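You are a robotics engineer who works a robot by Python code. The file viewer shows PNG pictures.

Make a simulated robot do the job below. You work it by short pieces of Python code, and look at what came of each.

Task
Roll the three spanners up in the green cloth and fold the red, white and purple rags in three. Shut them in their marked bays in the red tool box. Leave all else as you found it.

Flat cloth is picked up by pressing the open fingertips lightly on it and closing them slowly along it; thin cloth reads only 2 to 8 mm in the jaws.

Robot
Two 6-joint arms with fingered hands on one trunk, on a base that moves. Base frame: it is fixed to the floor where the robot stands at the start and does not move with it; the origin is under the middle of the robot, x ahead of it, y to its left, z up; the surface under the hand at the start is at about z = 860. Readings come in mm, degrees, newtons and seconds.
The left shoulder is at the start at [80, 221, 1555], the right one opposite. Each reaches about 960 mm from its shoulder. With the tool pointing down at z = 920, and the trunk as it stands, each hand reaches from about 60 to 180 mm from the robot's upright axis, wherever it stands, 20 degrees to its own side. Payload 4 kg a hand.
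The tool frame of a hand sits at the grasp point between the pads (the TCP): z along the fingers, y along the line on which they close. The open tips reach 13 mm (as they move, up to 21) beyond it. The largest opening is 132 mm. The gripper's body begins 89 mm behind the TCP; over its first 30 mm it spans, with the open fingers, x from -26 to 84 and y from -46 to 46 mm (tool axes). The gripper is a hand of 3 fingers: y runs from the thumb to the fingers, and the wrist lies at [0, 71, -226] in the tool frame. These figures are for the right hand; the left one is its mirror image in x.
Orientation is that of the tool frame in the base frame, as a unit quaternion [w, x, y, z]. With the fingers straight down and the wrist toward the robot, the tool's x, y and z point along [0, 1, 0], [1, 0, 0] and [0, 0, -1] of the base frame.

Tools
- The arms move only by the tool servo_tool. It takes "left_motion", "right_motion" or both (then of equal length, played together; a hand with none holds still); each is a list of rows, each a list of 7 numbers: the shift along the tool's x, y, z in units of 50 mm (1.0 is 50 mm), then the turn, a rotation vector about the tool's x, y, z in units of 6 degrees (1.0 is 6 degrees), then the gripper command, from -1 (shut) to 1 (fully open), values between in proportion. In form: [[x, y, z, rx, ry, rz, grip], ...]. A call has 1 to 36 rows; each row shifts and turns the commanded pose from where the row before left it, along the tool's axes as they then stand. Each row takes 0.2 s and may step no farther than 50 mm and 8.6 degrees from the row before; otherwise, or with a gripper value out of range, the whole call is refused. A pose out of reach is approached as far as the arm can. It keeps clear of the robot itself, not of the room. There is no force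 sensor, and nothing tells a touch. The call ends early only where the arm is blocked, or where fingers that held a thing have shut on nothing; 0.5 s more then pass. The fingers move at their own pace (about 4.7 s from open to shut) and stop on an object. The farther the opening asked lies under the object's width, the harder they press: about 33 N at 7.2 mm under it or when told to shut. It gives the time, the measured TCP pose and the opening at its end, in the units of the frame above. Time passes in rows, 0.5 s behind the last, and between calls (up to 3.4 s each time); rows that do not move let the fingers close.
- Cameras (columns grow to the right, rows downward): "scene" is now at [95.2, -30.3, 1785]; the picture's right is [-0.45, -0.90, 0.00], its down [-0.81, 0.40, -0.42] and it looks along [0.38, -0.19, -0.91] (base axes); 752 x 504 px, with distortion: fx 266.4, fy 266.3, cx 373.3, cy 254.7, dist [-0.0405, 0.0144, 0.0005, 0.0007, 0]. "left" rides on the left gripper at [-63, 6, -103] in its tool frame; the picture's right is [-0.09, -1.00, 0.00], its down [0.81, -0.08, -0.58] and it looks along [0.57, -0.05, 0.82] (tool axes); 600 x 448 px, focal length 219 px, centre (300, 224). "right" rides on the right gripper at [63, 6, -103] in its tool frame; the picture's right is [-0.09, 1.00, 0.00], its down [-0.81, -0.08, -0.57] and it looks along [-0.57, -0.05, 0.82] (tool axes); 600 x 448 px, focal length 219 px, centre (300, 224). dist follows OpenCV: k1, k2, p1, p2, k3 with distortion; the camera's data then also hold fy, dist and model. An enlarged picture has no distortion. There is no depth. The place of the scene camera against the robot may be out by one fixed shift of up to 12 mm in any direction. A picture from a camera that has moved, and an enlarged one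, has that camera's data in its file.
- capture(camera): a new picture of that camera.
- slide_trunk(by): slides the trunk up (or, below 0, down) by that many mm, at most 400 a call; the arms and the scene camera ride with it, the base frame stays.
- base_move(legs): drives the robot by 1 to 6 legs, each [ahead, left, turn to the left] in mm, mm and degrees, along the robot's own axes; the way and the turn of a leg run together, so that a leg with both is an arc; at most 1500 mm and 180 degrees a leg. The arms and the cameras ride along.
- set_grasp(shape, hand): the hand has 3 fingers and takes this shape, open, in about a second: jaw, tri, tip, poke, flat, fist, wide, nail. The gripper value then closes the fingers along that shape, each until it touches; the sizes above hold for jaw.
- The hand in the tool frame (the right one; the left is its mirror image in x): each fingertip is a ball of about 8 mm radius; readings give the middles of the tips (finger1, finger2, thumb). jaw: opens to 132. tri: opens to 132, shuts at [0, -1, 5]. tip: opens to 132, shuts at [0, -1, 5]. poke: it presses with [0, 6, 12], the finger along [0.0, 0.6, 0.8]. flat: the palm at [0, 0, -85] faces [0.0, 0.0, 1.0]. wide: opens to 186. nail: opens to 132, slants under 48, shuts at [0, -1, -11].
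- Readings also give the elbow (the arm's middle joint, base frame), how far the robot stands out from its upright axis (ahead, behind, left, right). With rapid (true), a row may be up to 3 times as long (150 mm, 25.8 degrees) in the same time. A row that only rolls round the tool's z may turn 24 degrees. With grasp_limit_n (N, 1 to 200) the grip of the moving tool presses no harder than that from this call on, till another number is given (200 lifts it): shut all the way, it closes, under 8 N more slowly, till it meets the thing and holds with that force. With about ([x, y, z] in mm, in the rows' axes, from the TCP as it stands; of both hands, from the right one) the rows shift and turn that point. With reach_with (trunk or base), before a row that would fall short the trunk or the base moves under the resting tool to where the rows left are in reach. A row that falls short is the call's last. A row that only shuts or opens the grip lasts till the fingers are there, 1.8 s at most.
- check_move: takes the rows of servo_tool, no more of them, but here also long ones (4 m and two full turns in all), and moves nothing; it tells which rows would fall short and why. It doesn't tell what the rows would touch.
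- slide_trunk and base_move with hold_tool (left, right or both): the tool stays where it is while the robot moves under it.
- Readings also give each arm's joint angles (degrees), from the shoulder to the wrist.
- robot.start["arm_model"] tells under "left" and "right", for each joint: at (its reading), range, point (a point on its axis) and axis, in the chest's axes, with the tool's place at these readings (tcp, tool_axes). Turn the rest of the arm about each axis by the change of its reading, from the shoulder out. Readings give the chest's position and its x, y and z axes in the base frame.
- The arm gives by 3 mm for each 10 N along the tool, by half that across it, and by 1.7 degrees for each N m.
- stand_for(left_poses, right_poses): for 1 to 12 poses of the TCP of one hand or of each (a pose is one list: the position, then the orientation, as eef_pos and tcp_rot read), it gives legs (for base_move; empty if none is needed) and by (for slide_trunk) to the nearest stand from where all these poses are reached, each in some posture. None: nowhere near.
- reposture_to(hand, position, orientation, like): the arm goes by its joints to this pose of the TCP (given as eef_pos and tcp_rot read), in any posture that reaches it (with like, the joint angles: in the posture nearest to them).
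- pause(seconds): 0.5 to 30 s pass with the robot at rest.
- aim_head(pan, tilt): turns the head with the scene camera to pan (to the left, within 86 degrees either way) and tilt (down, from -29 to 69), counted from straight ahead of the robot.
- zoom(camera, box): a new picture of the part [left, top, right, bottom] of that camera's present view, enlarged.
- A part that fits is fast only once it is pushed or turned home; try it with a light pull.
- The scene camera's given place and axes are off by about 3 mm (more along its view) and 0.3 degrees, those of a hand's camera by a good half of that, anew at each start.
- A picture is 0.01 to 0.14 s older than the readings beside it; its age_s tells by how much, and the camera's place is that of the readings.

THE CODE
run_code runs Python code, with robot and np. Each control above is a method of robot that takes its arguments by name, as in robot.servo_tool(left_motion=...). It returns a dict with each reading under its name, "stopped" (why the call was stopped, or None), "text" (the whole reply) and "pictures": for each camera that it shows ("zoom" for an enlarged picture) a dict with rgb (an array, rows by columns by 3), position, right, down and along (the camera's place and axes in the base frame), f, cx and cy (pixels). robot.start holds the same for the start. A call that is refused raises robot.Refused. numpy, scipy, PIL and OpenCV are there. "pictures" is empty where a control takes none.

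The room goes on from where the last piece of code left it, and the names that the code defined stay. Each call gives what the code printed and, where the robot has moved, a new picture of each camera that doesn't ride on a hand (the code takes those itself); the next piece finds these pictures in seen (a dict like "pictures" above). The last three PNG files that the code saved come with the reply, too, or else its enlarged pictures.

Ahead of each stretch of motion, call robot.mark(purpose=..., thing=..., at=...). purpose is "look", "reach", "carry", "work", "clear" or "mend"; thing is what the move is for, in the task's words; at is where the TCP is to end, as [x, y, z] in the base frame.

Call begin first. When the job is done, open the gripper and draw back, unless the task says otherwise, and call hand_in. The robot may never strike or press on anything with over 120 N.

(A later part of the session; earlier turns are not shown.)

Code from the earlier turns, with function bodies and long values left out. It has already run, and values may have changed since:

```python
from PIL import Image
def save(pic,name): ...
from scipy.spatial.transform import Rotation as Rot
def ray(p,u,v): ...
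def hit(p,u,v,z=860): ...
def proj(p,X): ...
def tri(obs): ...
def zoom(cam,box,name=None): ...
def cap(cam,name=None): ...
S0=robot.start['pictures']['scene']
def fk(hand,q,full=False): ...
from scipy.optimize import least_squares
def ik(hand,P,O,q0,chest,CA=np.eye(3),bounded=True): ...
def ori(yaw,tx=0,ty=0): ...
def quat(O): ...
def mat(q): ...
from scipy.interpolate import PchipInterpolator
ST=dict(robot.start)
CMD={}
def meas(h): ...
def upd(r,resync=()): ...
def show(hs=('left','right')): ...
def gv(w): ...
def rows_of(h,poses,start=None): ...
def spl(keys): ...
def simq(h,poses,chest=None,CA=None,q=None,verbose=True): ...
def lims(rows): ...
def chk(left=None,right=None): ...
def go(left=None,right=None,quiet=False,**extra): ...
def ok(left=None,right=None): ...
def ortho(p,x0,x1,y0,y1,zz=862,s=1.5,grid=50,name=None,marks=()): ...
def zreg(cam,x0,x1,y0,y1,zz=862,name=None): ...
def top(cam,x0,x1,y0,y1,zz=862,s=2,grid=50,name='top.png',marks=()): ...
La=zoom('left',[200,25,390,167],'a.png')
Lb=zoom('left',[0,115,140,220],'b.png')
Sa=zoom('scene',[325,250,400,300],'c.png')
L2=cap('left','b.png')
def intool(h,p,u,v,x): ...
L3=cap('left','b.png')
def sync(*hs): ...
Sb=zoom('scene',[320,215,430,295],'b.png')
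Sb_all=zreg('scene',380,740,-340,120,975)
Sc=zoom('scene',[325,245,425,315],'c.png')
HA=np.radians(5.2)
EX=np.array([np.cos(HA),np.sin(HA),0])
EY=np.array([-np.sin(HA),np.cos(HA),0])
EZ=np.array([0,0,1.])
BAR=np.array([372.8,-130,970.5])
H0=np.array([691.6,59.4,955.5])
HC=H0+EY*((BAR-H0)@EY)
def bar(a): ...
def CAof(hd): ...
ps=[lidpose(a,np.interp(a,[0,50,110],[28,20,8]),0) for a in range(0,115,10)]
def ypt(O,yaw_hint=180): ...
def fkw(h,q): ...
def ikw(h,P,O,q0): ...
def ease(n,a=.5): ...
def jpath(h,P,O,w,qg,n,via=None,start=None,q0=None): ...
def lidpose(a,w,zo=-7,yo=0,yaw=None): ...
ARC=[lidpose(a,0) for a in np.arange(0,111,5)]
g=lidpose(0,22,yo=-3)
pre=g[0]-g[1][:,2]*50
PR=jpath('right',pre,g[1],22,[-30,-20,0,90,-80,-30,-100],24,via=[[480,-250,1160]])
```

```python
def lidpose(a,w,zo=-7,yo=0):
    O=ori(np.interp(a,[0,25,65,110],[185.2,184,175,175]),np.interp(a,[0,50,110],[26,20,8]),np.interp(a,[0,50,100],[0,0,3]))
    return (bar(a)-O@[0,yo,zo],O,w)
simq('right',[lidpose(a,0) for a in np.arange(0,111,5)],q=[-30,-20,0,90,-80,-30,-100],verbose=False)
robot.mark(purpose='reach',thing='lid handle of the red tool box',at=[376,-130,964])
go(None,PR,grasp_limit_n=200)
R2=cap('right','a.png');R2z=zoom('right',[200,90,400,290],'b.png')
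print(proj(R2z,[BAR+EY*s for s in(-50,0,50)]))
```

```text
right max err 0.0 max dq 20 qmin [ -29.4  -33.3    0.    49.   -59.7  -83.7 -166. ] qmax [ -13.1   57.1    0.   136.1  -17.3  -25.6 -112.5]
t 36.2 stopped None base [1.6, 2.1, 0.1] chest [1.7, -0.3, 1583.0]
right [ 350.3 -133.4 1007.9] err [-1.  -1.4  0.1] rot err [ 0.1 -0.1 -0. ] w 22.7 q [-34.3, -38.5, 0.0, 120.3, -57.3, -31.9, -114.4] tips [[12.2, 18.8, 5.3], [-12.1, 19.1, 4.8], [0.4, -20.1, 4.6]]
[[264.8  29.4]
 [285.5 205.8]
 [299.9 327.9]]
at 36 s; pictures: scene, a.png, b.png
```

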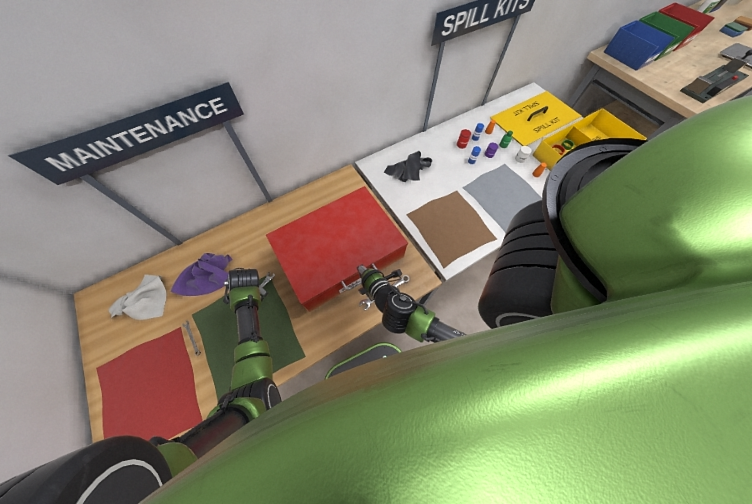

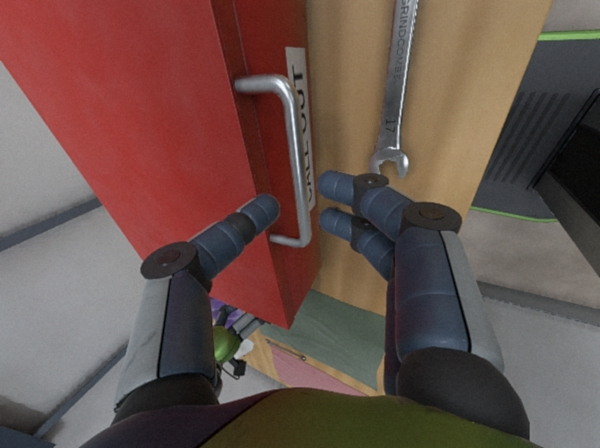

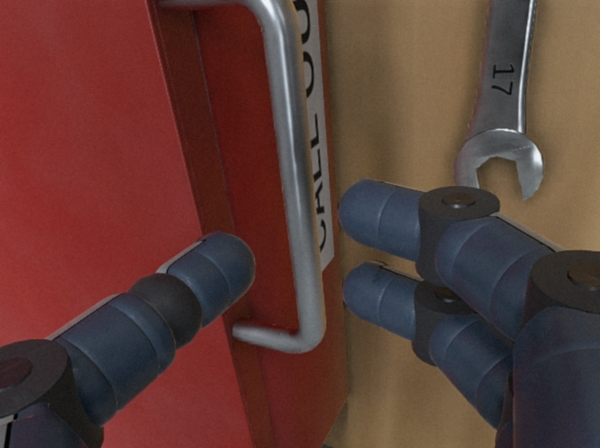

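```python
def plane_hit(p,u,v,P0,n):
    d=ray(p,u,v);o=np.array(p['position'],float);return o+d*((P0-o)@n)/(d@n)
print(tri([(R2z,314,344),(Lb,112,95)]),tri([(R2,287,82),(Lb,276,373)]))
print(tri([(R2z,314,344),(Sb,145,264),(Sa,216,374)]),tri([(R2,287,82),(Sb,400,130),(Sa,524,200)]))
for n,(p,u,v,x) in dict(f_j2=(R2z,458,202,21),f_kn=(R2,432,214,22),th_j2=(R2z,165,308,2),th_kn=(R2,168,262,11),th_tip=(R2z,218,268,0),f_tip=(R2z,372,214,12)).items(): print(n,intool('right',p,u,v,x))
print('lid edge',[plane_hit(R2z,u,v,np.array([0,0,977.]),EZ) for u,v in((148,0),(203,235))])
```

```text
(array([363.9, -73. , 968.1]), [1.0888562752349782, 1.0888562752349773]) (array([ 375.4, -189.5,  969. ]), [0.6901408692223291, 0.690140869222294])
(array([366.4, -72.5, 970. ]), [3.5085648440096775, 1.8683068010951267, 1.7924761592445502]) (array([ 380.7, -189.4,  961.2]), [0.5511011345208728, 0.8172415671486183, 0.609034417490512])
f_j2 [ 21.   34.2 -11.8]
f_kn [ 22.   45.5 -42.9]
th_j2 [  2.  -29.3 -13.5]
th_kn [ 11.  -46.4 -45.1]
th_tip [  0.  -20.3   5.6]
f_tip [12.  19.1  4.7]
lid edge [array([ 409.2, -185.9,  977. ]), array([ 402.4, -115.5,  977. ])]
at 36 s; pictures: none, as the robot has not moved
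```

```python
sync('right')
BAR=np.array([370,-130.5,969.]);HC=H0+EY*((BAR-H0)@EY)
g=lidpose(0,22,yo=-3,zo=-8);g0=lidpose(0,0,zo=-8)
PR=[(g[0]-g[1][:,2]*d,g[1],22) for d in(34,16,4,0)]+[((g[0]+g0[0])/2,g[1],0),g0,g0,g0]
go(None,PR,grasp_limit_n=25)
zoom('right',[200,90,400,290],'a.png')
if ST['right_grip_width']<5:
    robot.mark(purpose='work',thing='lid of the red tool box',at=[float(v) for v in lidpose(100,0)[0]])
    go(None,[lidpose(a,0) for a in(1.5,5,10,15,20,25,30)])
    zoom('right',[200,90,400,290],'b.png')
```

```text
t 38.3 stopped None base [1.6, 2.1, 0.1] chest [2.1, -0.2, 1583.0]
right [ 374.5 -130.2  961.6] err [ 1.  -0.  -0.2] rot err [ 0.1 -0.1 -0. ] w 0.0 q [-30.1, -33.1, 0.0, 109.9, -62.2, -25.9, -109.7] tips [[11.9, 4.6, 3.4], [-12.3, 4.8, 4.2], [0.1, -3.2, 3.0]]
t 40.4 stopped None base [1.6, 2.1, 0.1] chest [3.8, -0.0, 1583.0]
right [ 426.5 -125.1 1127.5] err [ 2.1  0.6 -2. ] rot err [0.  0.2 0.2] w 0.0 q [-24.4, -24.6, 0.0, 135.1, -24.1, -52.4, -154.5] tips [[11.9, 2.6, 3.2], [-12.5, 2.4, 2.7], [0.3, -0.8, 0.5]]
at 40 s; pictures: scene, a.png, b.png
```

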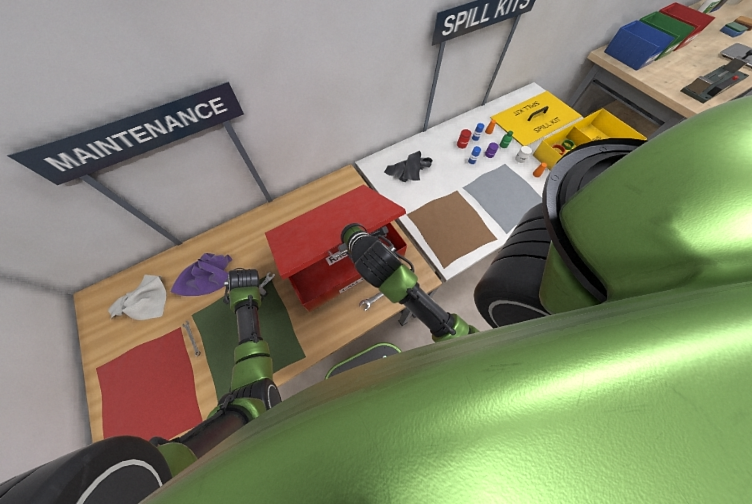

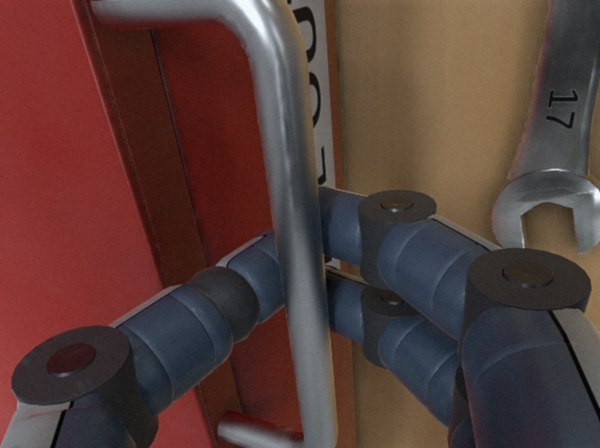

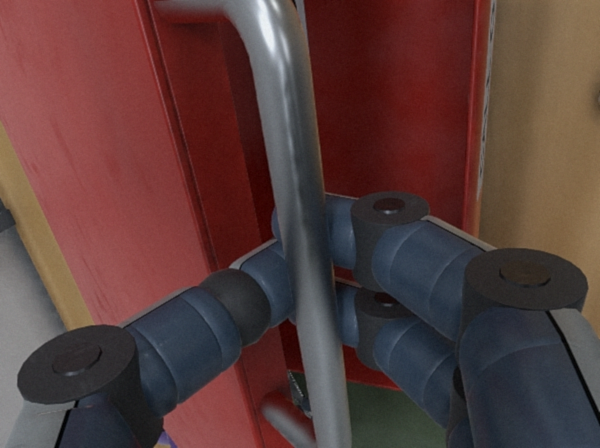

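```python
PR=[lidpose(a,0) for a in(33,39,45,51,57,63,69,75,81,86,90,93,95)]
if ok(None,PR): go(None,PR)
R3=zoom('right',[200,90,400,290],'b.png');cap('right','a.png');
```

```text
t 43.5 stopped None base [1.6, 2.1, 0.1] chest [5.1, 0.8, 1583.0]
right [ 751.5  -94.2 1283.4] err [ 1.4  2.3 -0.3] rot err [-0.2  0.1  0.3] w 0.0 q [-14.7, 41.0, 0.0, 84.7, -17.4, -77.2, -165.4] tips [[11.9, 2.6, 3.2], [-12.5, 2.4, 2.7], [0.0, 0.1, 1.1]]
at 44 s; pictures: scene, b.png, a.png
```

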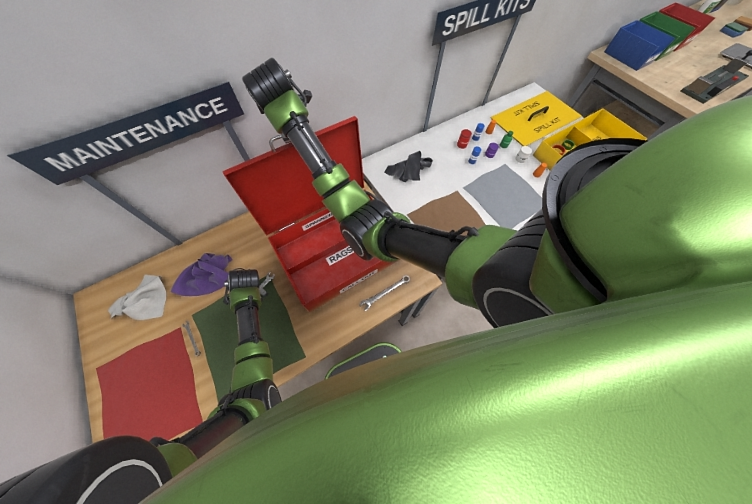

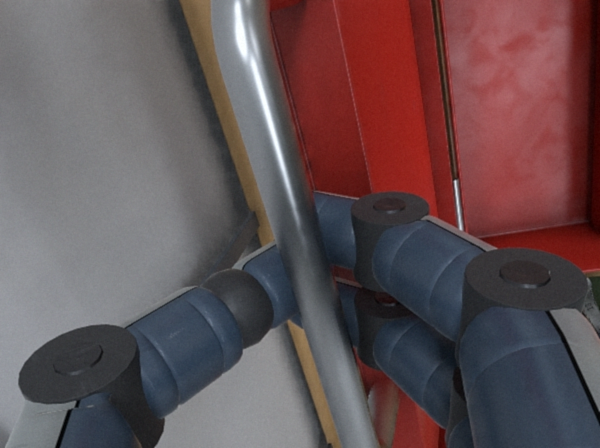

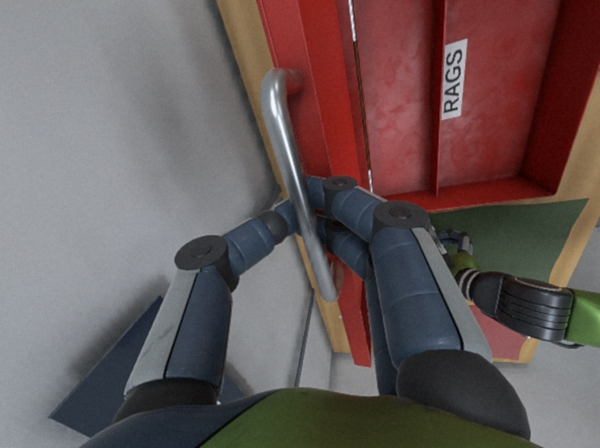

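```python
def barpos(p):
    return [proj(p,bar(a)).round(0)[0].tolist() for a in range(94,112,2)]
go(None,[lidpose(96,26,zo=-9),lidpose(97.5,26,zo=-10),lidpose(99,26,zo=-10),lidpose(100,26,zo=-10),lidpose(100,26,zo=-10)])
R3=zoom('right',[200,90,400,290],'b.png');print(barpos(R3))
```

```text
t 44.9 stopped None base [1.6, 2.1, 0.1] chest [4.7, 0.6, 1583.0]
right [ 780.3  -92.3 1274.8] err [ 0.9  1.8 -0.9] rot err [0.  0.3 0.4] w 26.1 q [-14.1, 45.4, 0.0, 75.0, -17.1, -73.2, -164.5] tips [[12.4, 21.1, 5.1], [-11.6, 21.1, 5.1], [-0.1, -23.1, 3.6]]
[[464.0, 285.0], [404.0, 289.0], [349.0, 292.0], [299.0, 293.0], [255.0, 294.0], [216.0, 293.0], [181.0, 292.0], [150.0, 290.0], [123.0, 287.0]]
at 45 s; pictures: scene, b.png
```

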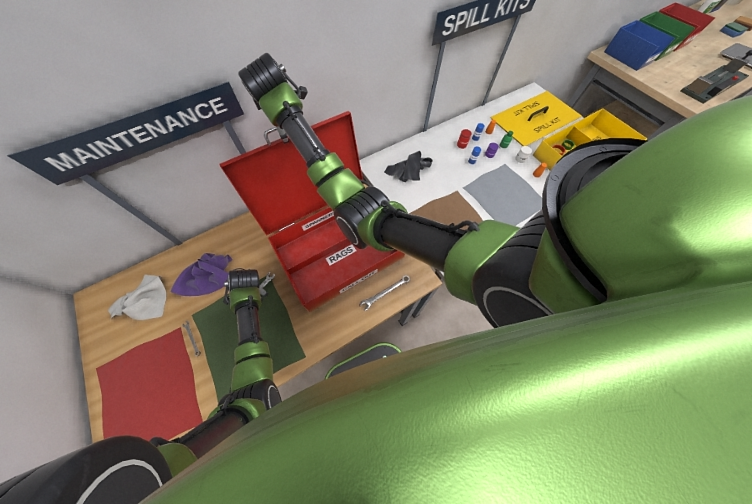

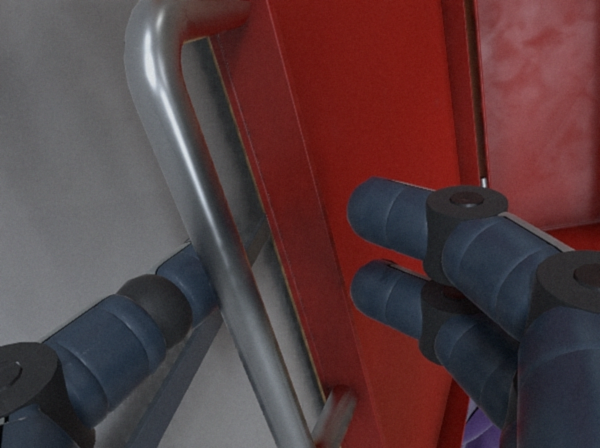

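```python
go(None,[lidpose(a,26,zo=-10) for a in(101.5,103,104.5)])
R3=zoom('right',[200,90,400,290],'b.png');print(barpos(R3))
```

```text
t 46.1 stopped None base [1.5, 2.1, 0.1] chest [3.0, 0.2, 1583.1]
right [ 805.1  -90.3 1270.7] err [0.3 1.4 1.7] rot err [-0.3  0.6  0.5] w 27.1 q [-13.7, 50.3, 0.0, 64.9, -16.9, -69.4, -163.8] tips [[12.4, 21.1, 5.1], [-12.0, 24.7, 6.0], [-0.7, -22.6, 4.3]]
[[615.0, 276.0], [541.0, 281.0], [474.0, 285.0], [413.0, 288.0], [358.0, 289.0], [310.0, 289.0], [266.0, 288.0], [228.0, 286.0], [194.0, 284.0]]
at 46 s; pictures: scene, b.png
```

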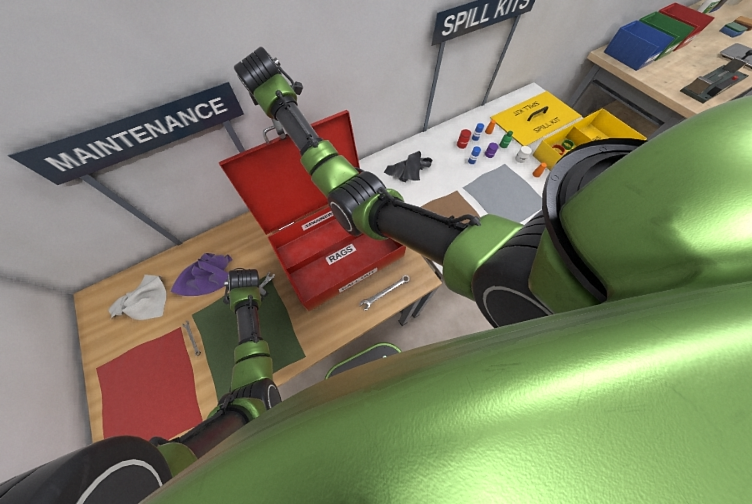

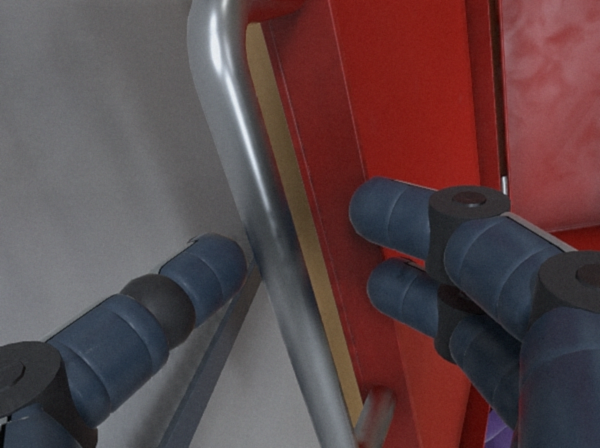

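```python
ortho(R2,290,380,-330,-80,868,3.5,10,'a.png')
for yaw,ty in((185.4,0),(185.4,3),(185.4,5),(182,2),(180,0)):
    print(yaw,ty,ikw('right',[330,-195,872],ori(yaw,0,ty),[-10,-20,0,90,-20,-30,-150]),ikw('right',[330,-195,1000],ori(yaw,0,ty),[-10,-20,0,90,-20,-30,-150]))
for tx in(5,10):
    print('tx',tx,ikw('right',[330,-195,872],ori(185.4,tx,2),[-10,-20,0,90,-20,-30,-150]))
```

```text
185.4 0 (array([  -8.2,  -26.8,    0. ,  100.1,   -5.7,  -33.5, -173. ]), np.float64(5.361630149056229)) (array([  -9.5,  -31.3,    0. ,  124.5,   -5.8,  -53.4, -173. ]), np.float64(8.576460058121345))
185.4 3 (array([  -9.5,  -26.6,    0. ,  100. ,   -8.8,  -33.9, -171.4]), np.float64(4.661643090851559e-13)) (array([ -10.7,  -31.1,    0. ,  124.4,   -7.9,  -53.9, -173. ]), np.float64(2.864562162784843))
185.4 5 (array([ -12. ,  -26.5,    0. ,   99.8,  -14.2,  -34.7, -166.3]), np.float64(3.353518135211844e-13)) (array([ -12. ,  -30.9,    0. ,  124.3,   -9.9,  -54.3, -172.3]), np.float64(2.1256472078155188e-13))
182 2 (array([  -9.6,  -26.6,    0. ,  100. ,  -11.3,  -34.4, -166. ]), np.float64(3.1948580068092437e-13)) (array([  -9.6,  -30.9,    0. ,  124.4,   -7.8,  -54.2, -170.8]), np.float64(6.174399166696154e-13))
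180 0 (array([  -7.9,  -26.6,    0. ,  100.1,   -9. ,  -34.1, -166.4]), np.float64(7.508892132030551e-13)) (array([  -7.9,  -31. ,    0. ,  124.5,   -6.2,  -54. , -170.2]), np.float64(4.889007889471411e-12))
tx 5 (array([  -8.6,  -28.9,    0. ,  100. ,   -8.4,  -26.5, -171.5]), np.float64(1.6670887116113513e-12))
tx 10 (array([  -9. ,  -30.9,    0. ,   99.4,  -12.7,  -19.1, -167. ]), np.float64(5.292874029904269e-13))
at 46 s; pictures: a.png
```

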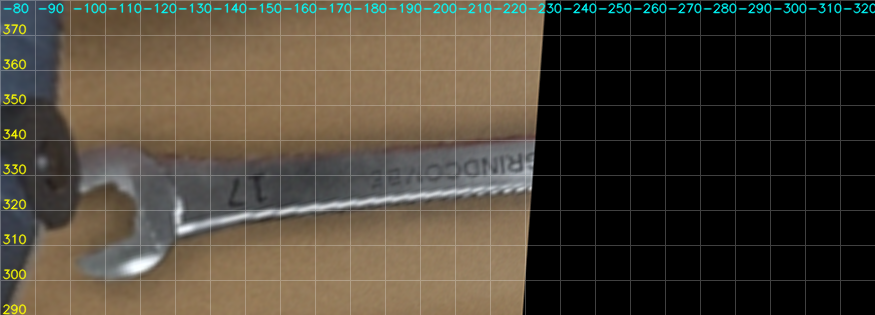

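```python
sync('right');P,Oc=CMD['right'];y0=ypt(Oc);print(P,y0)
robot.mark(purpose='reach',thing='spanner 17',at=[331,-195,873])
PR=spl([(0,*P,*y0,26),(1,P[0]-3,P[1],P[2]+14,*y0,27),(3,P[0]+2,P[1],P[2]+52,175,10,3,28),(5,755,-95,1335,175,10,3,28),(13,500,-140,1190,173,8,2,28),(19,350,-185,1010,176,4,2,28),(23,331,-195,900,181.5,0,1.5,28)])
simq('right',PR,verbose=False)
if ok(None,PR): go(None,PR)
R4=top('right',290,380,-310,-90,867,s=4,grid=10,name='a.png')
B1=zreg('scene',370,760,-350,120,900,'b.png')
ortho(B1,370,760,-350,130,962,2,50,'c.png');
```

```text
[ 805.1  -90.3 1270.7] [175.5   8.5   3.3]
right max err 0.0 max dq 10 qmin [ -17.4  -30.     0.    64.8  -19.2  -91.2 -167.8] qmax [  -9.1   53.8    0.   132.    -9.6  -38.7 -156.8]
t 51.3 stopped None base [1.6, 2.1, 0.1] chest [2.3, -0.1, 1583.0]
right [ 334.4 -190.5  893.1] err [ 3.4  4.5 -6.9] rot err [ 0.1 -0.6 -0.5] w 27.7 q [-11.0, -27.8, 0.0, 104.5, -12.6, -37.4, -163.2] tips [[12.6, 22.0, 5.5], [-11.9, 21.8, 4.9], [0.3, -23.1, 4.1]]
at 51 s; pictures: scene, a.png, b.png, c.png
```

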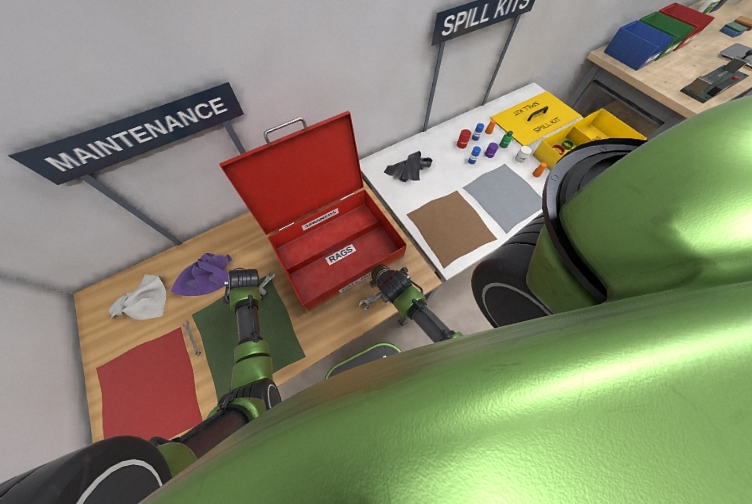

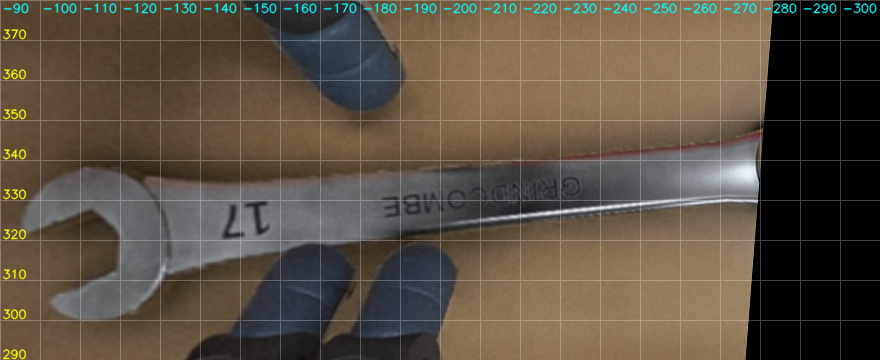

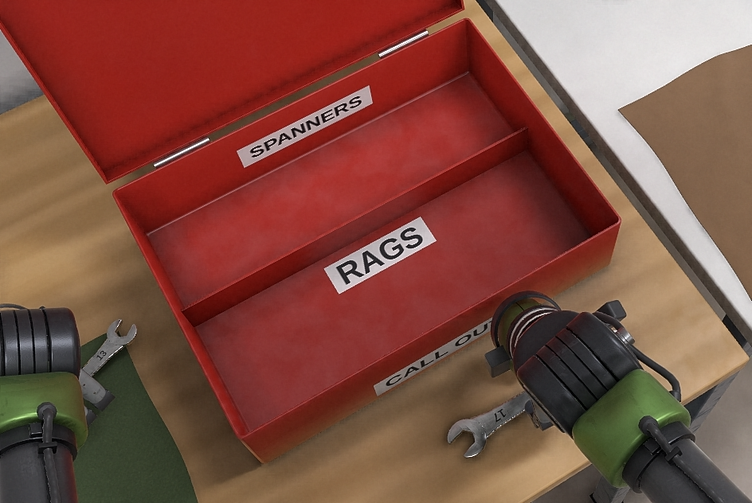

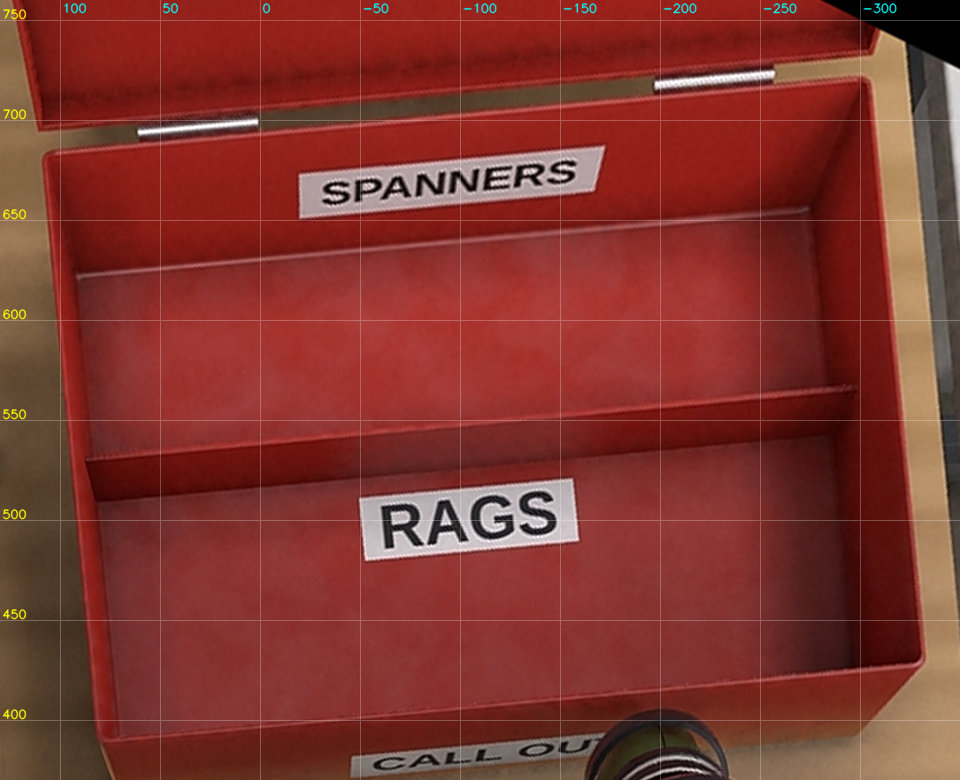

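```python
for n,(u,v,zz) in dict(divfloorL=(196,326,862),divfloorR=(528,150,862),backL=(147,234,862),backR=(468,72,862)).items(): 
    X=hit(B1,u,v,zz);print(n,X,(X-HC)@EX,(X-HC)@EY)
for zz in(900,910,920): X=hit(B1,183,310,zz);print('divtop',zz,(X-HC)@EX)
for zz in(960,970): 
    for u,v in((242,438),(619,221),(113,192),(468,19)): X=hit(B1,u,v,zz);print('rim',zz,round((X-HC)@EX),round((X-HC)@EY))
sync('right');O=ori(182.5,0,1.5)
go(None,[([331,-193.5,884],O,28),([329.5,-195,877],O,28),([329.5,-195,873],O,28),([329.5,-195,872],O,28)])
```

```text
divfloorL [557.8  92.4 862. ] -130.2700359705442 205.00518759617177
divfloorR [ 593.6 -316.9  862. ] -131.69626498013503 -205.91390948281008
backL [684.2 105.3 862. ] -3.201117678827389 206.30358811743042
backR [ 721.2 -302.3  862. ] -3.275901305639688 -202.9583437346631
divtop 900 -126.41544414829306
divtop 910 -131.66204911271745
divtop 920 -136.90865407714173
rim 960 -299 206
rim 960 -297 -205
rim 960 -4 208
rim 960 -5 -205
rim 970 -303 205
rim 970 -300 -201
rim 970 -11 208
rim 970 -12 -201
t 52.8 stopped None base [1.6, 2.1, 0.1] chest [1.3, 0.3, 1583.1]
right [ 329.7 -194.8  874.4] err [0.2 0.2 2.4] rot err [0.2 0.  0. ] w 28.4 q [-8.9, -27.2, 0.0, 101.0, -9.1, -34.3, -168.4] tips [[12.6, 22.0, 5.5], [-11.9, 21.8, 4.9], [-0.1, -21.8, 4.0]]
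at 53 s; pictures: scene
```

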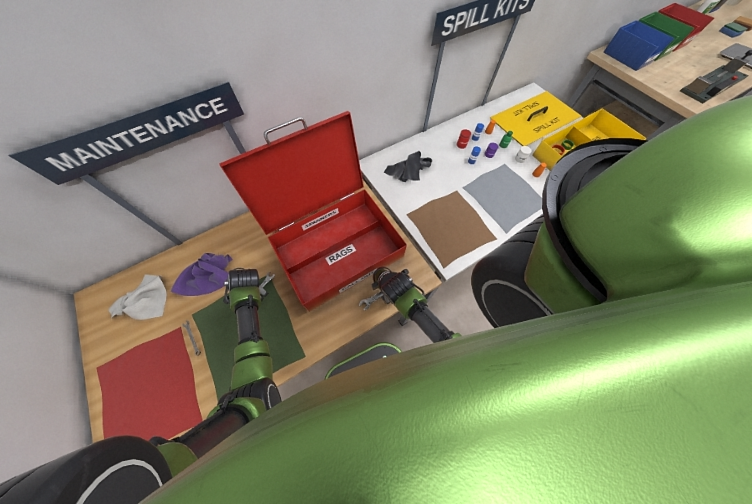

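```python
go(None,[([329.5,-195,873],O,10),([329.5,-195,873],O,0),([329.5,-195,873],O,0)],grasp_limit_n=12)
zoom('right',[200,110,400,290],'a.png')
if 9<ST['right_grip_width']<19:
    robot.mark(purpose='carry',thing='spanner 17',at=[310,-195,897])
    go(None,[([329.5,-195,878],O,0),([328,-195,886],O,0),([322,-194,894],O,0)])
    zoom('right',[200,110,400,290],'b.png');cap('right','c.png')
```

```text
t 54.4 stopped None base [1.6, 2.1, 0.1] chest [1.7, 0.1, 1583.0]
right [ 330.  -195.1  874.2] err [ 0.5 -0.1  1.2] rot err [-0.   0.1  0. ] w 15.2 q [-9.1, -27.1, 0.0, 100.9, -9.5, -34.5, -168.0] tips [[12.2, 13.7, 4.3], [-11.9, 15.5, 5.0], [-0.1, -14.7, 3.1]]
STOPPED t: 55.7
left_eef_pos: [530.5, 221.8, 885.7]
left_tcp_rot: [0.0, 0.858, -0.514, 0.001]
left_grip_width: 4.4
left_shape: nail
left_fingertips: [[-12.3, 10.2, -11.0], [11.8, 10.1, -11.8], [0.3, -11.1, -11.5]]
left_joint angles: [-4.7, 3.1, 0.0, 76.6, -28.0, -47.8, -134.1]
left_elbow: [138.0, 216.0, 1211.0]
right_eef_pos: [321.8, -193.9, 893.4]
right_tcp_rot: [0.01, 0.722, -0.691, 0.008]
right_grip_width: 0.0
right_shape: jaw
right_fingertips: [[12.0, 5.1, 5.1], [-12.2, 9.4, 6.1], [0.1, -8.8, 4.2]]
right_joint angles: [-9.9, -29.3, 0.0, 105.6, -9.9, -37.2, -167.3]
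right_elbow: [-68.0, -247.0, 1238.0]
right joints allow a turn about the tool's z of: [130.0, 0.0]
trunk travel left (down, up): [-836.0, 4.0]
robot x, y, heading: [1.6, 2.1, 0.1]
stands out: [600.0, 290.0, 300.0, 300.0]
chest position: [2.1, -0.1, 1583.0]
chest axes: [[1.0, 0.0, -0.0013], [0.0, 1.0, 0.0001], [0.0013, -0.0001, 1.0]]
head pan, tilt: [-26.5, 64.9]
stopped in row 3 (right hand): the held thing left the tool; the commanded pose is now the measured one
t 55.7 stopped stopped in row 3 (right hand): the held thing left the tool; the commanded pose is now the measured one base [1.6, 2.1, 0.1] chest [2.1, -0.1, 1583.0]
right [ 321.8 -193.9  893.4] err [-0.2  0.1 -0.6] rot err [0.  0.2 0. ] w 0.0 q [-9.9, -29.3, 0.0, 105.6, -9.9, -37.2, -167.3] tips [[12.0, 5.1, 5.1], [-12.2, 9.4, 6.1], [0.1, -8.8, 4.2]]
at 56 s; pictures: scene, a.png, b.png, c.png
```

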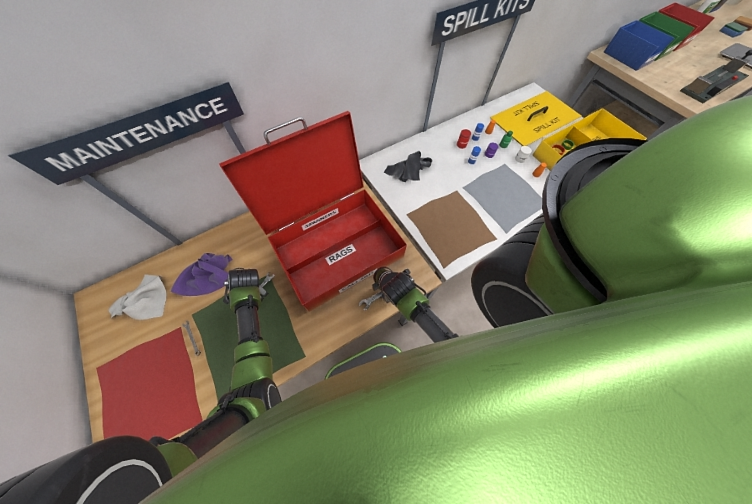

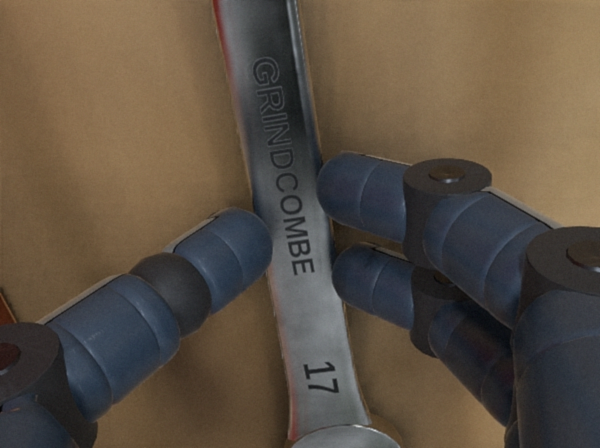

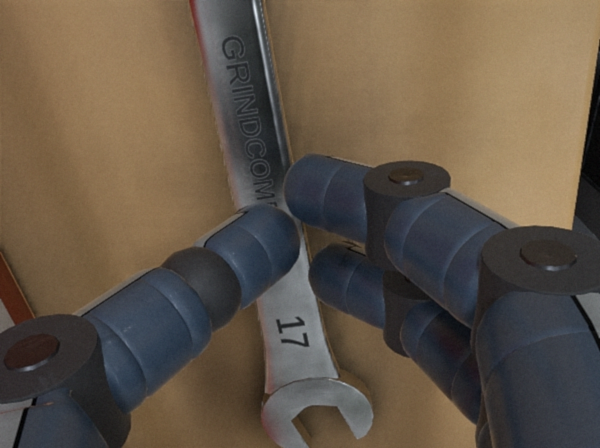

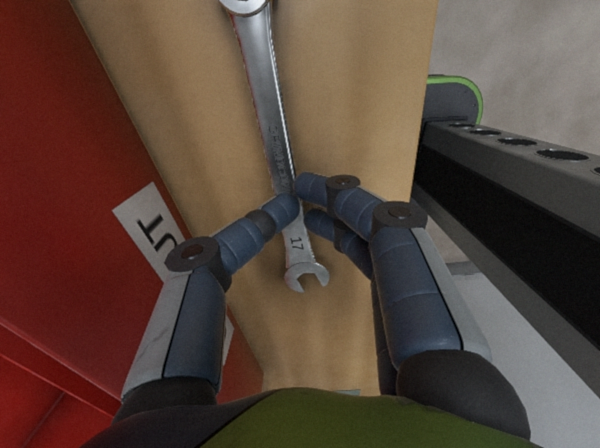

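```python
sync('right')
R5=top('right',290,380,-320,-90,865,s=4,grid=10,name='a.png')
top('scene',290,380,-320,-90,865,s=4,grid=10,name='b.png');
```

```text
at 56 s; pictures: a.png, b.png
```

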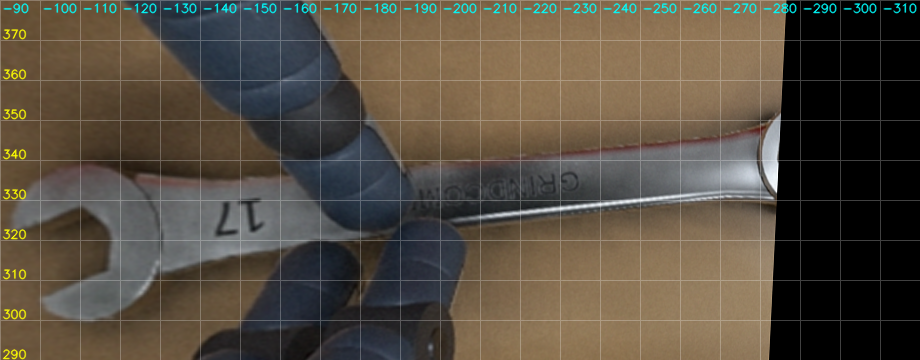

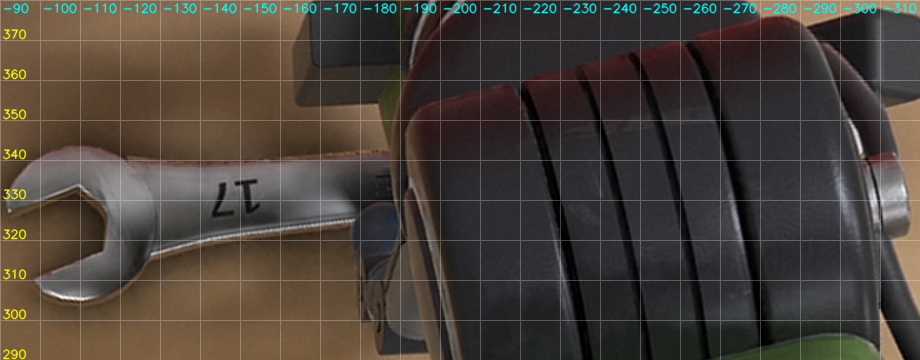

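```python
robot.mark(purpose='mend',thing='spanner 17',at=[331,-195,857])
upd(robot.set_grasp(shape='nail',hand='right'))
O=ori(182.5,0,1.5)
PR=spl([(0,*CMD['right'][0],182.5,0,1.5,26),(10,326,-194.5,888,182.5,0,1.5,26),(17,330.5,-195,876,182.5,0,1.5,26),(21,331,-195,862,182.5,0,1.5,26),(23,331,-195,858.5,182.5,0,1.5,26)])
go(None,PR,grasp_limit_n=200)
zoom('right',[200,110,400,290],'a.png');
```

```text
t 61.6 stopped None base [1.6, 2.1, 0.1] chest [2.0, -0.1, 1583.1]
right [ 330.6 -195.1  858.9] err [-0.4 -0.1  0.4] rot err [0.  0.2 0. ] w 26.3 q [-9.1, -26.1, 0.0, 97.6, -10.2, -32.2, -167.2] tips [[12.4, 20.9, -11.2], [-11.9, 20.8, -10.5], [-0.2, -22.0, -11.9]]
at 62 s; pictures: scene, a.png
```

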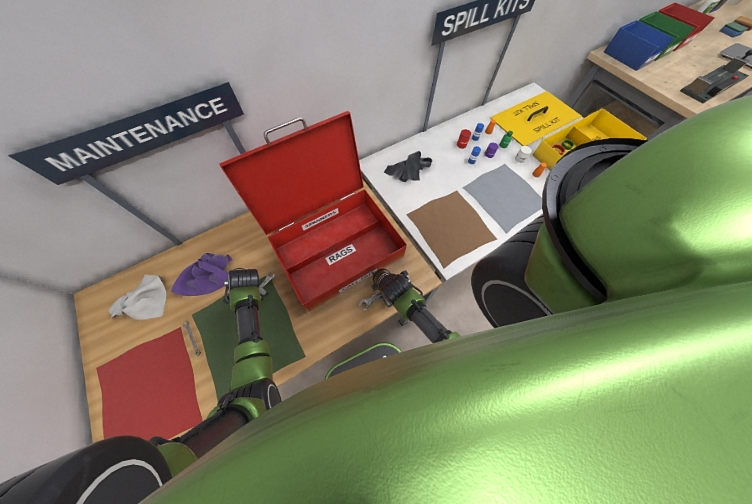

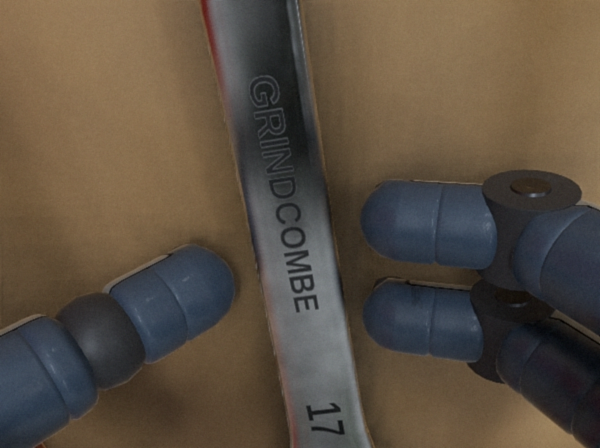

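```python
go(None,[([331,-195,856],O,26),([331,-195,856],O,0),([331,-195,856],O,0)],grasp_limit_n=5)
zoom('right',[200,110,400,290],'a.png');
```

```text
t 63.0 stopped None base [1.6, 2.1, 0.1] chest [1.9, -0.0, 1583.0]
right [ 331.8 -195.1  857.4] err [ 0.8 -0.1  1.4] rot err [ 0.1 -0.2  0. ] w 14.4 q [-9.0, -26.0, 0.0, 97.2, -10.1, -31.6, -167.2] tips [[12.4, 14.0, -11.6], [-11.1, 15.5, -11.1], [0.0, -14.8, -12.7]]
at 63 s; pictures: scene, a.png
```

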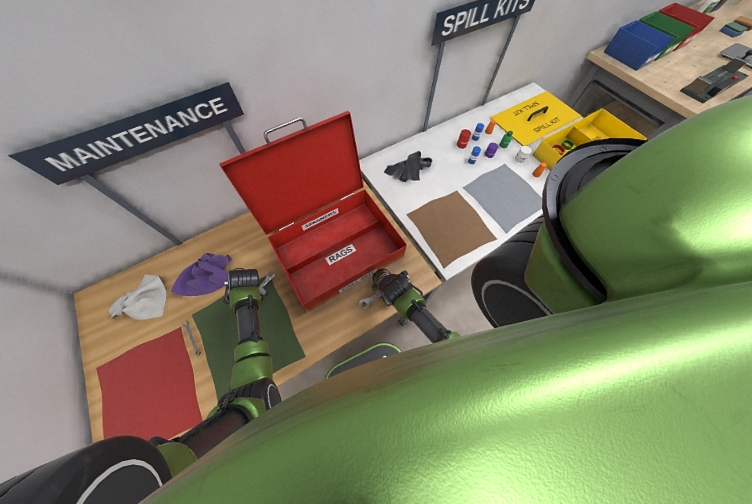

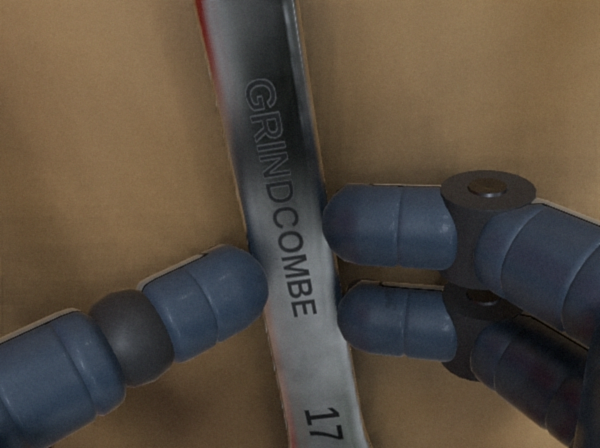

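```python
go(None,[([331,-195,859.5],O,0),([331,-195,864],O,0),([331,-195,870],O,0)])
zoom('right',[200,110,400,290],'a.png');cap('right','b.png');
```

```text
t 64.2 stopped None base [1.6, 2.1, 0.1] chest [2.0, -0.0, 1583.0]
right [ 330.9 -195.1  870.7] err [-0.1 -0.1  0.7] rot err [0. 0. 0.] w 3.6 q [-9.1, -26.9, 0.0, 100.1, -9.7, -33.8, -167.9] tips [[12.7, 7.6, -10.7], [-11.9, 10.2, -10.8], [0.0, -9.9, -13.1]]
at 64 s; pictures: scene, a.png, b.png
```

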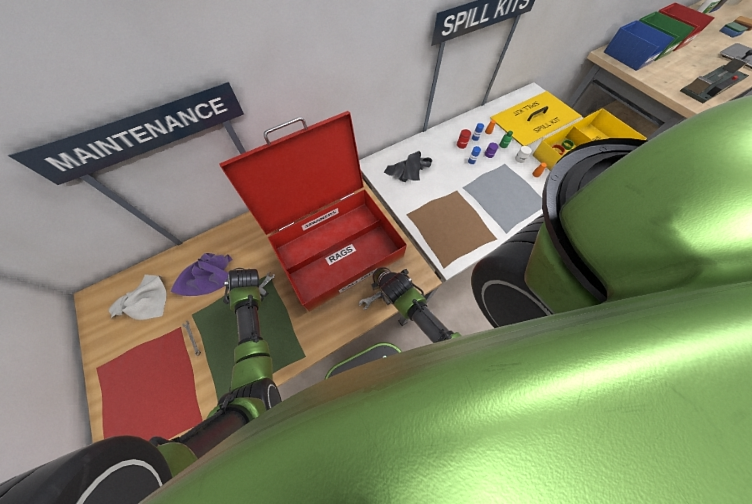

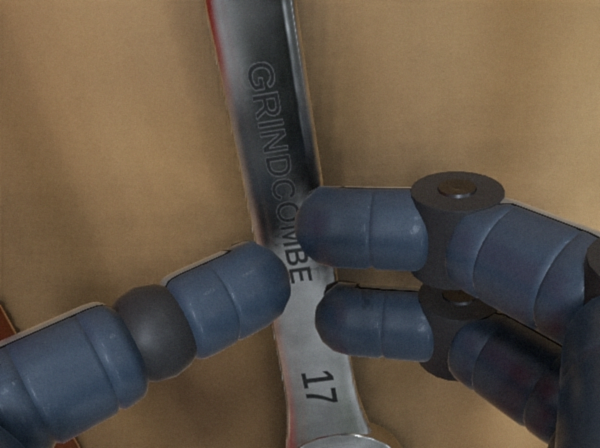

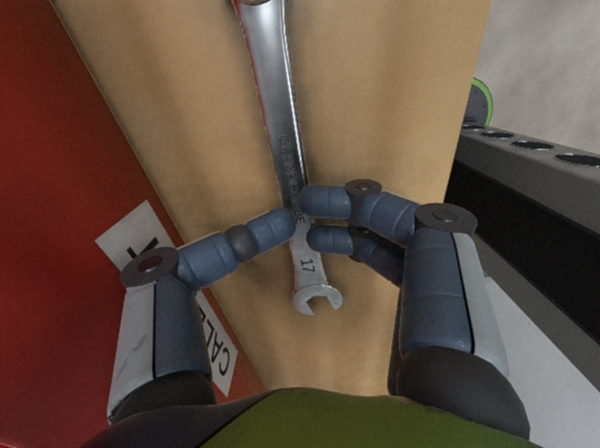

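```python
R6=zoom('right',[270,260,370,335],'a.png')
S6=zoom('scene',[353,288,383,314],'b.png')
ortho(R2,295,345,-140,-90,866,12,10,'c.png')
ims=[ortho(p,295,345,-140,-90,866,8,10) for p in (R2,R4,R5,R6)]
Image.fromarray(np.vstack([np.hstack(ims[:2]),np.hstack(ims[2:])])).save('c.png')
print([p['position'] for p in (R2,R4,R5,R6)])
```

```text
[array([ 305.2, -201.4, 1096.9]), array([ 327.9, -251.7,  996.6]), array([ 318.2, -255.2,  997.3]), array([ 326.9, -256.4,  974.3])]
at 64 s; pictures: a.png, b.png, c.png
```

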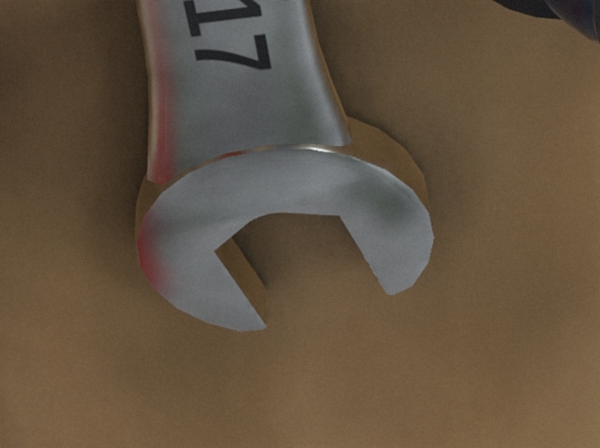

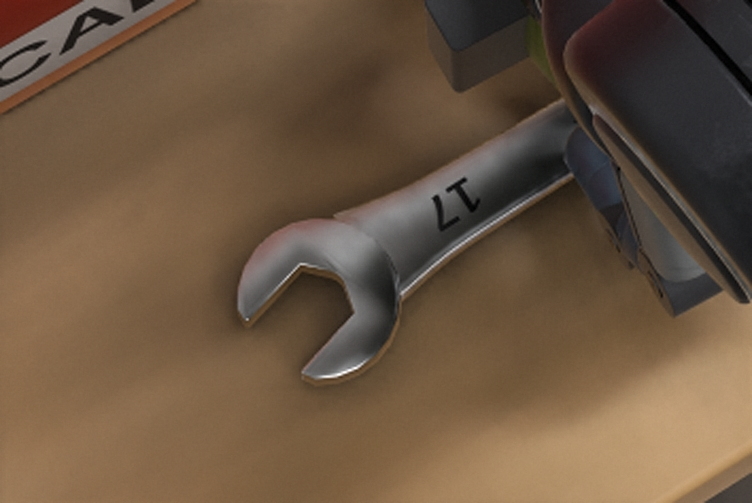

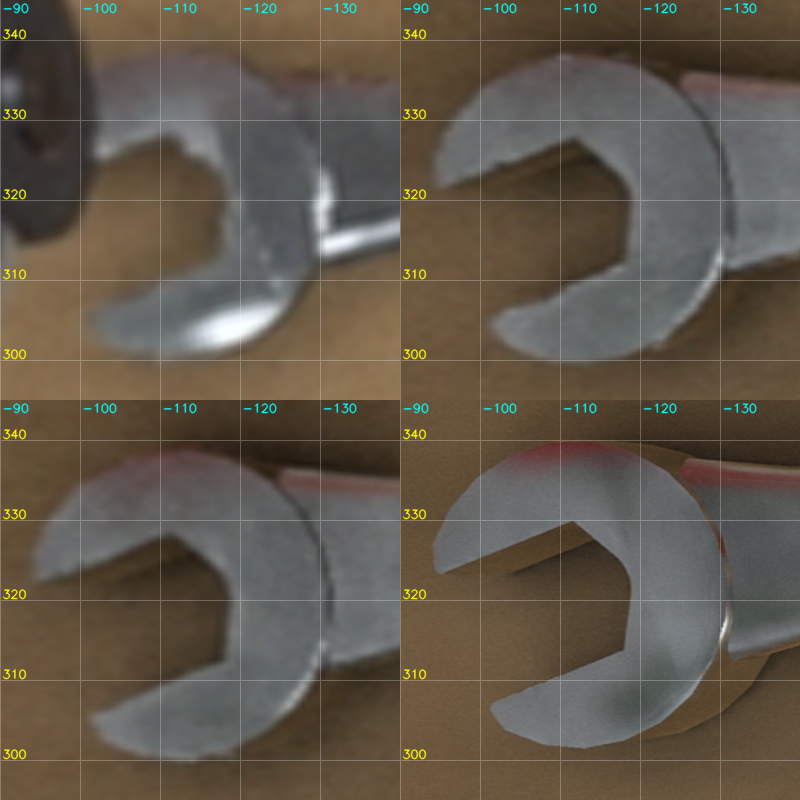

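```python
robot.mark(purpose='mend',thing='spanner 17, by its ring',at=[341,-293,858])
PR=spl([(0,331,-195,870,182.5,0,1.5,38),(2,330,-198,885,170,0,1,38),(10,322,-240,900,105,0,0,38),(19,334,-287,890,30,-4,0,38),(23,340,-293,880,5.4,-3,0,38)])
simq('right',PR,verbose=False)
if ok(None,PR): go(None,PR,grasp_limit_n=200)
R7=top('right',300,380,-330,-230,869,s=7,grid=10,name='a.png');cap('right','b.png');
```

```text
right max err 3.9 max dq 11 qmin [ -14.9  -26.7    0.    86.1  -40.7 -114.  -156.9] qmax [ 12.   -6.6   0.  103.4 -11.3 -36.9 -18.9]
too fast right (np.float64(8.9), np.float64(8.81))
at 64 s; pictures: a.png, b.png
```

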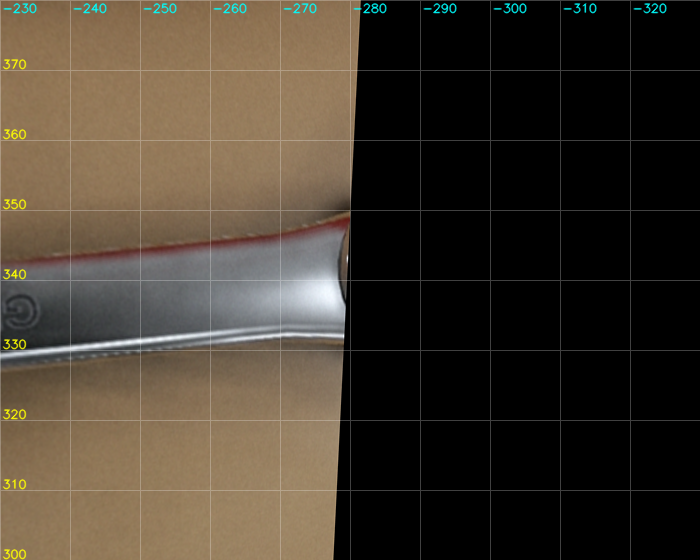

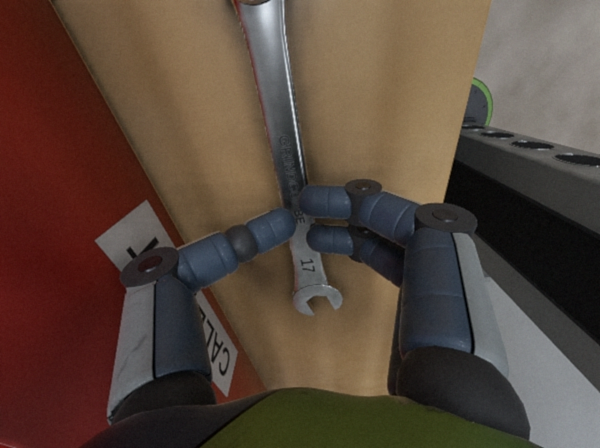

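```python
PR=spl([(0,331,-195,870,182.5,0,1.5,38),(2,330,-198,884,170,0,1,38),(11,322,-240,892,102,0,0,38),(20,334,-287,886,32,-6,0,38),(24,340,-293,880,5.4,-5,0,38)])
simq('right',PR,verbose=False)
if ok(None,PR): go(None,PR,grasp_limit_n=200)
R7=top('right',300,380,-330,-230,869,s=7,grid=10,name='a.png');cap('right','b.png');
```

```text
right max err 0.0 max dq 11 qmin [ -15.2  -26.7    0.    87.4  -40.9 -113.5 -156.7] qmax [ 12.3  -7.3   0.  102.4 -10.9 -36.9 -19. ]
t 69.7 stopped None base [1.6, 2.1, 0.1] chest [2.8, -0.2, 1583.0]
right [ 340.  -293.7  880. ] err [ 0.  -0.7  0. ] rot err [-0.2 -0.1  0. ] w 37.1 q [12.3, -8.1, 0.0, 88.4, -11.1, -113.5, -19.0] tips [[11.5, 26.7, -11.1], [-12.3, 26.5, -11.2], [-0.4, -27.7, -12.8]]
at 70 s; pictures: scene, a.png, b.png
```

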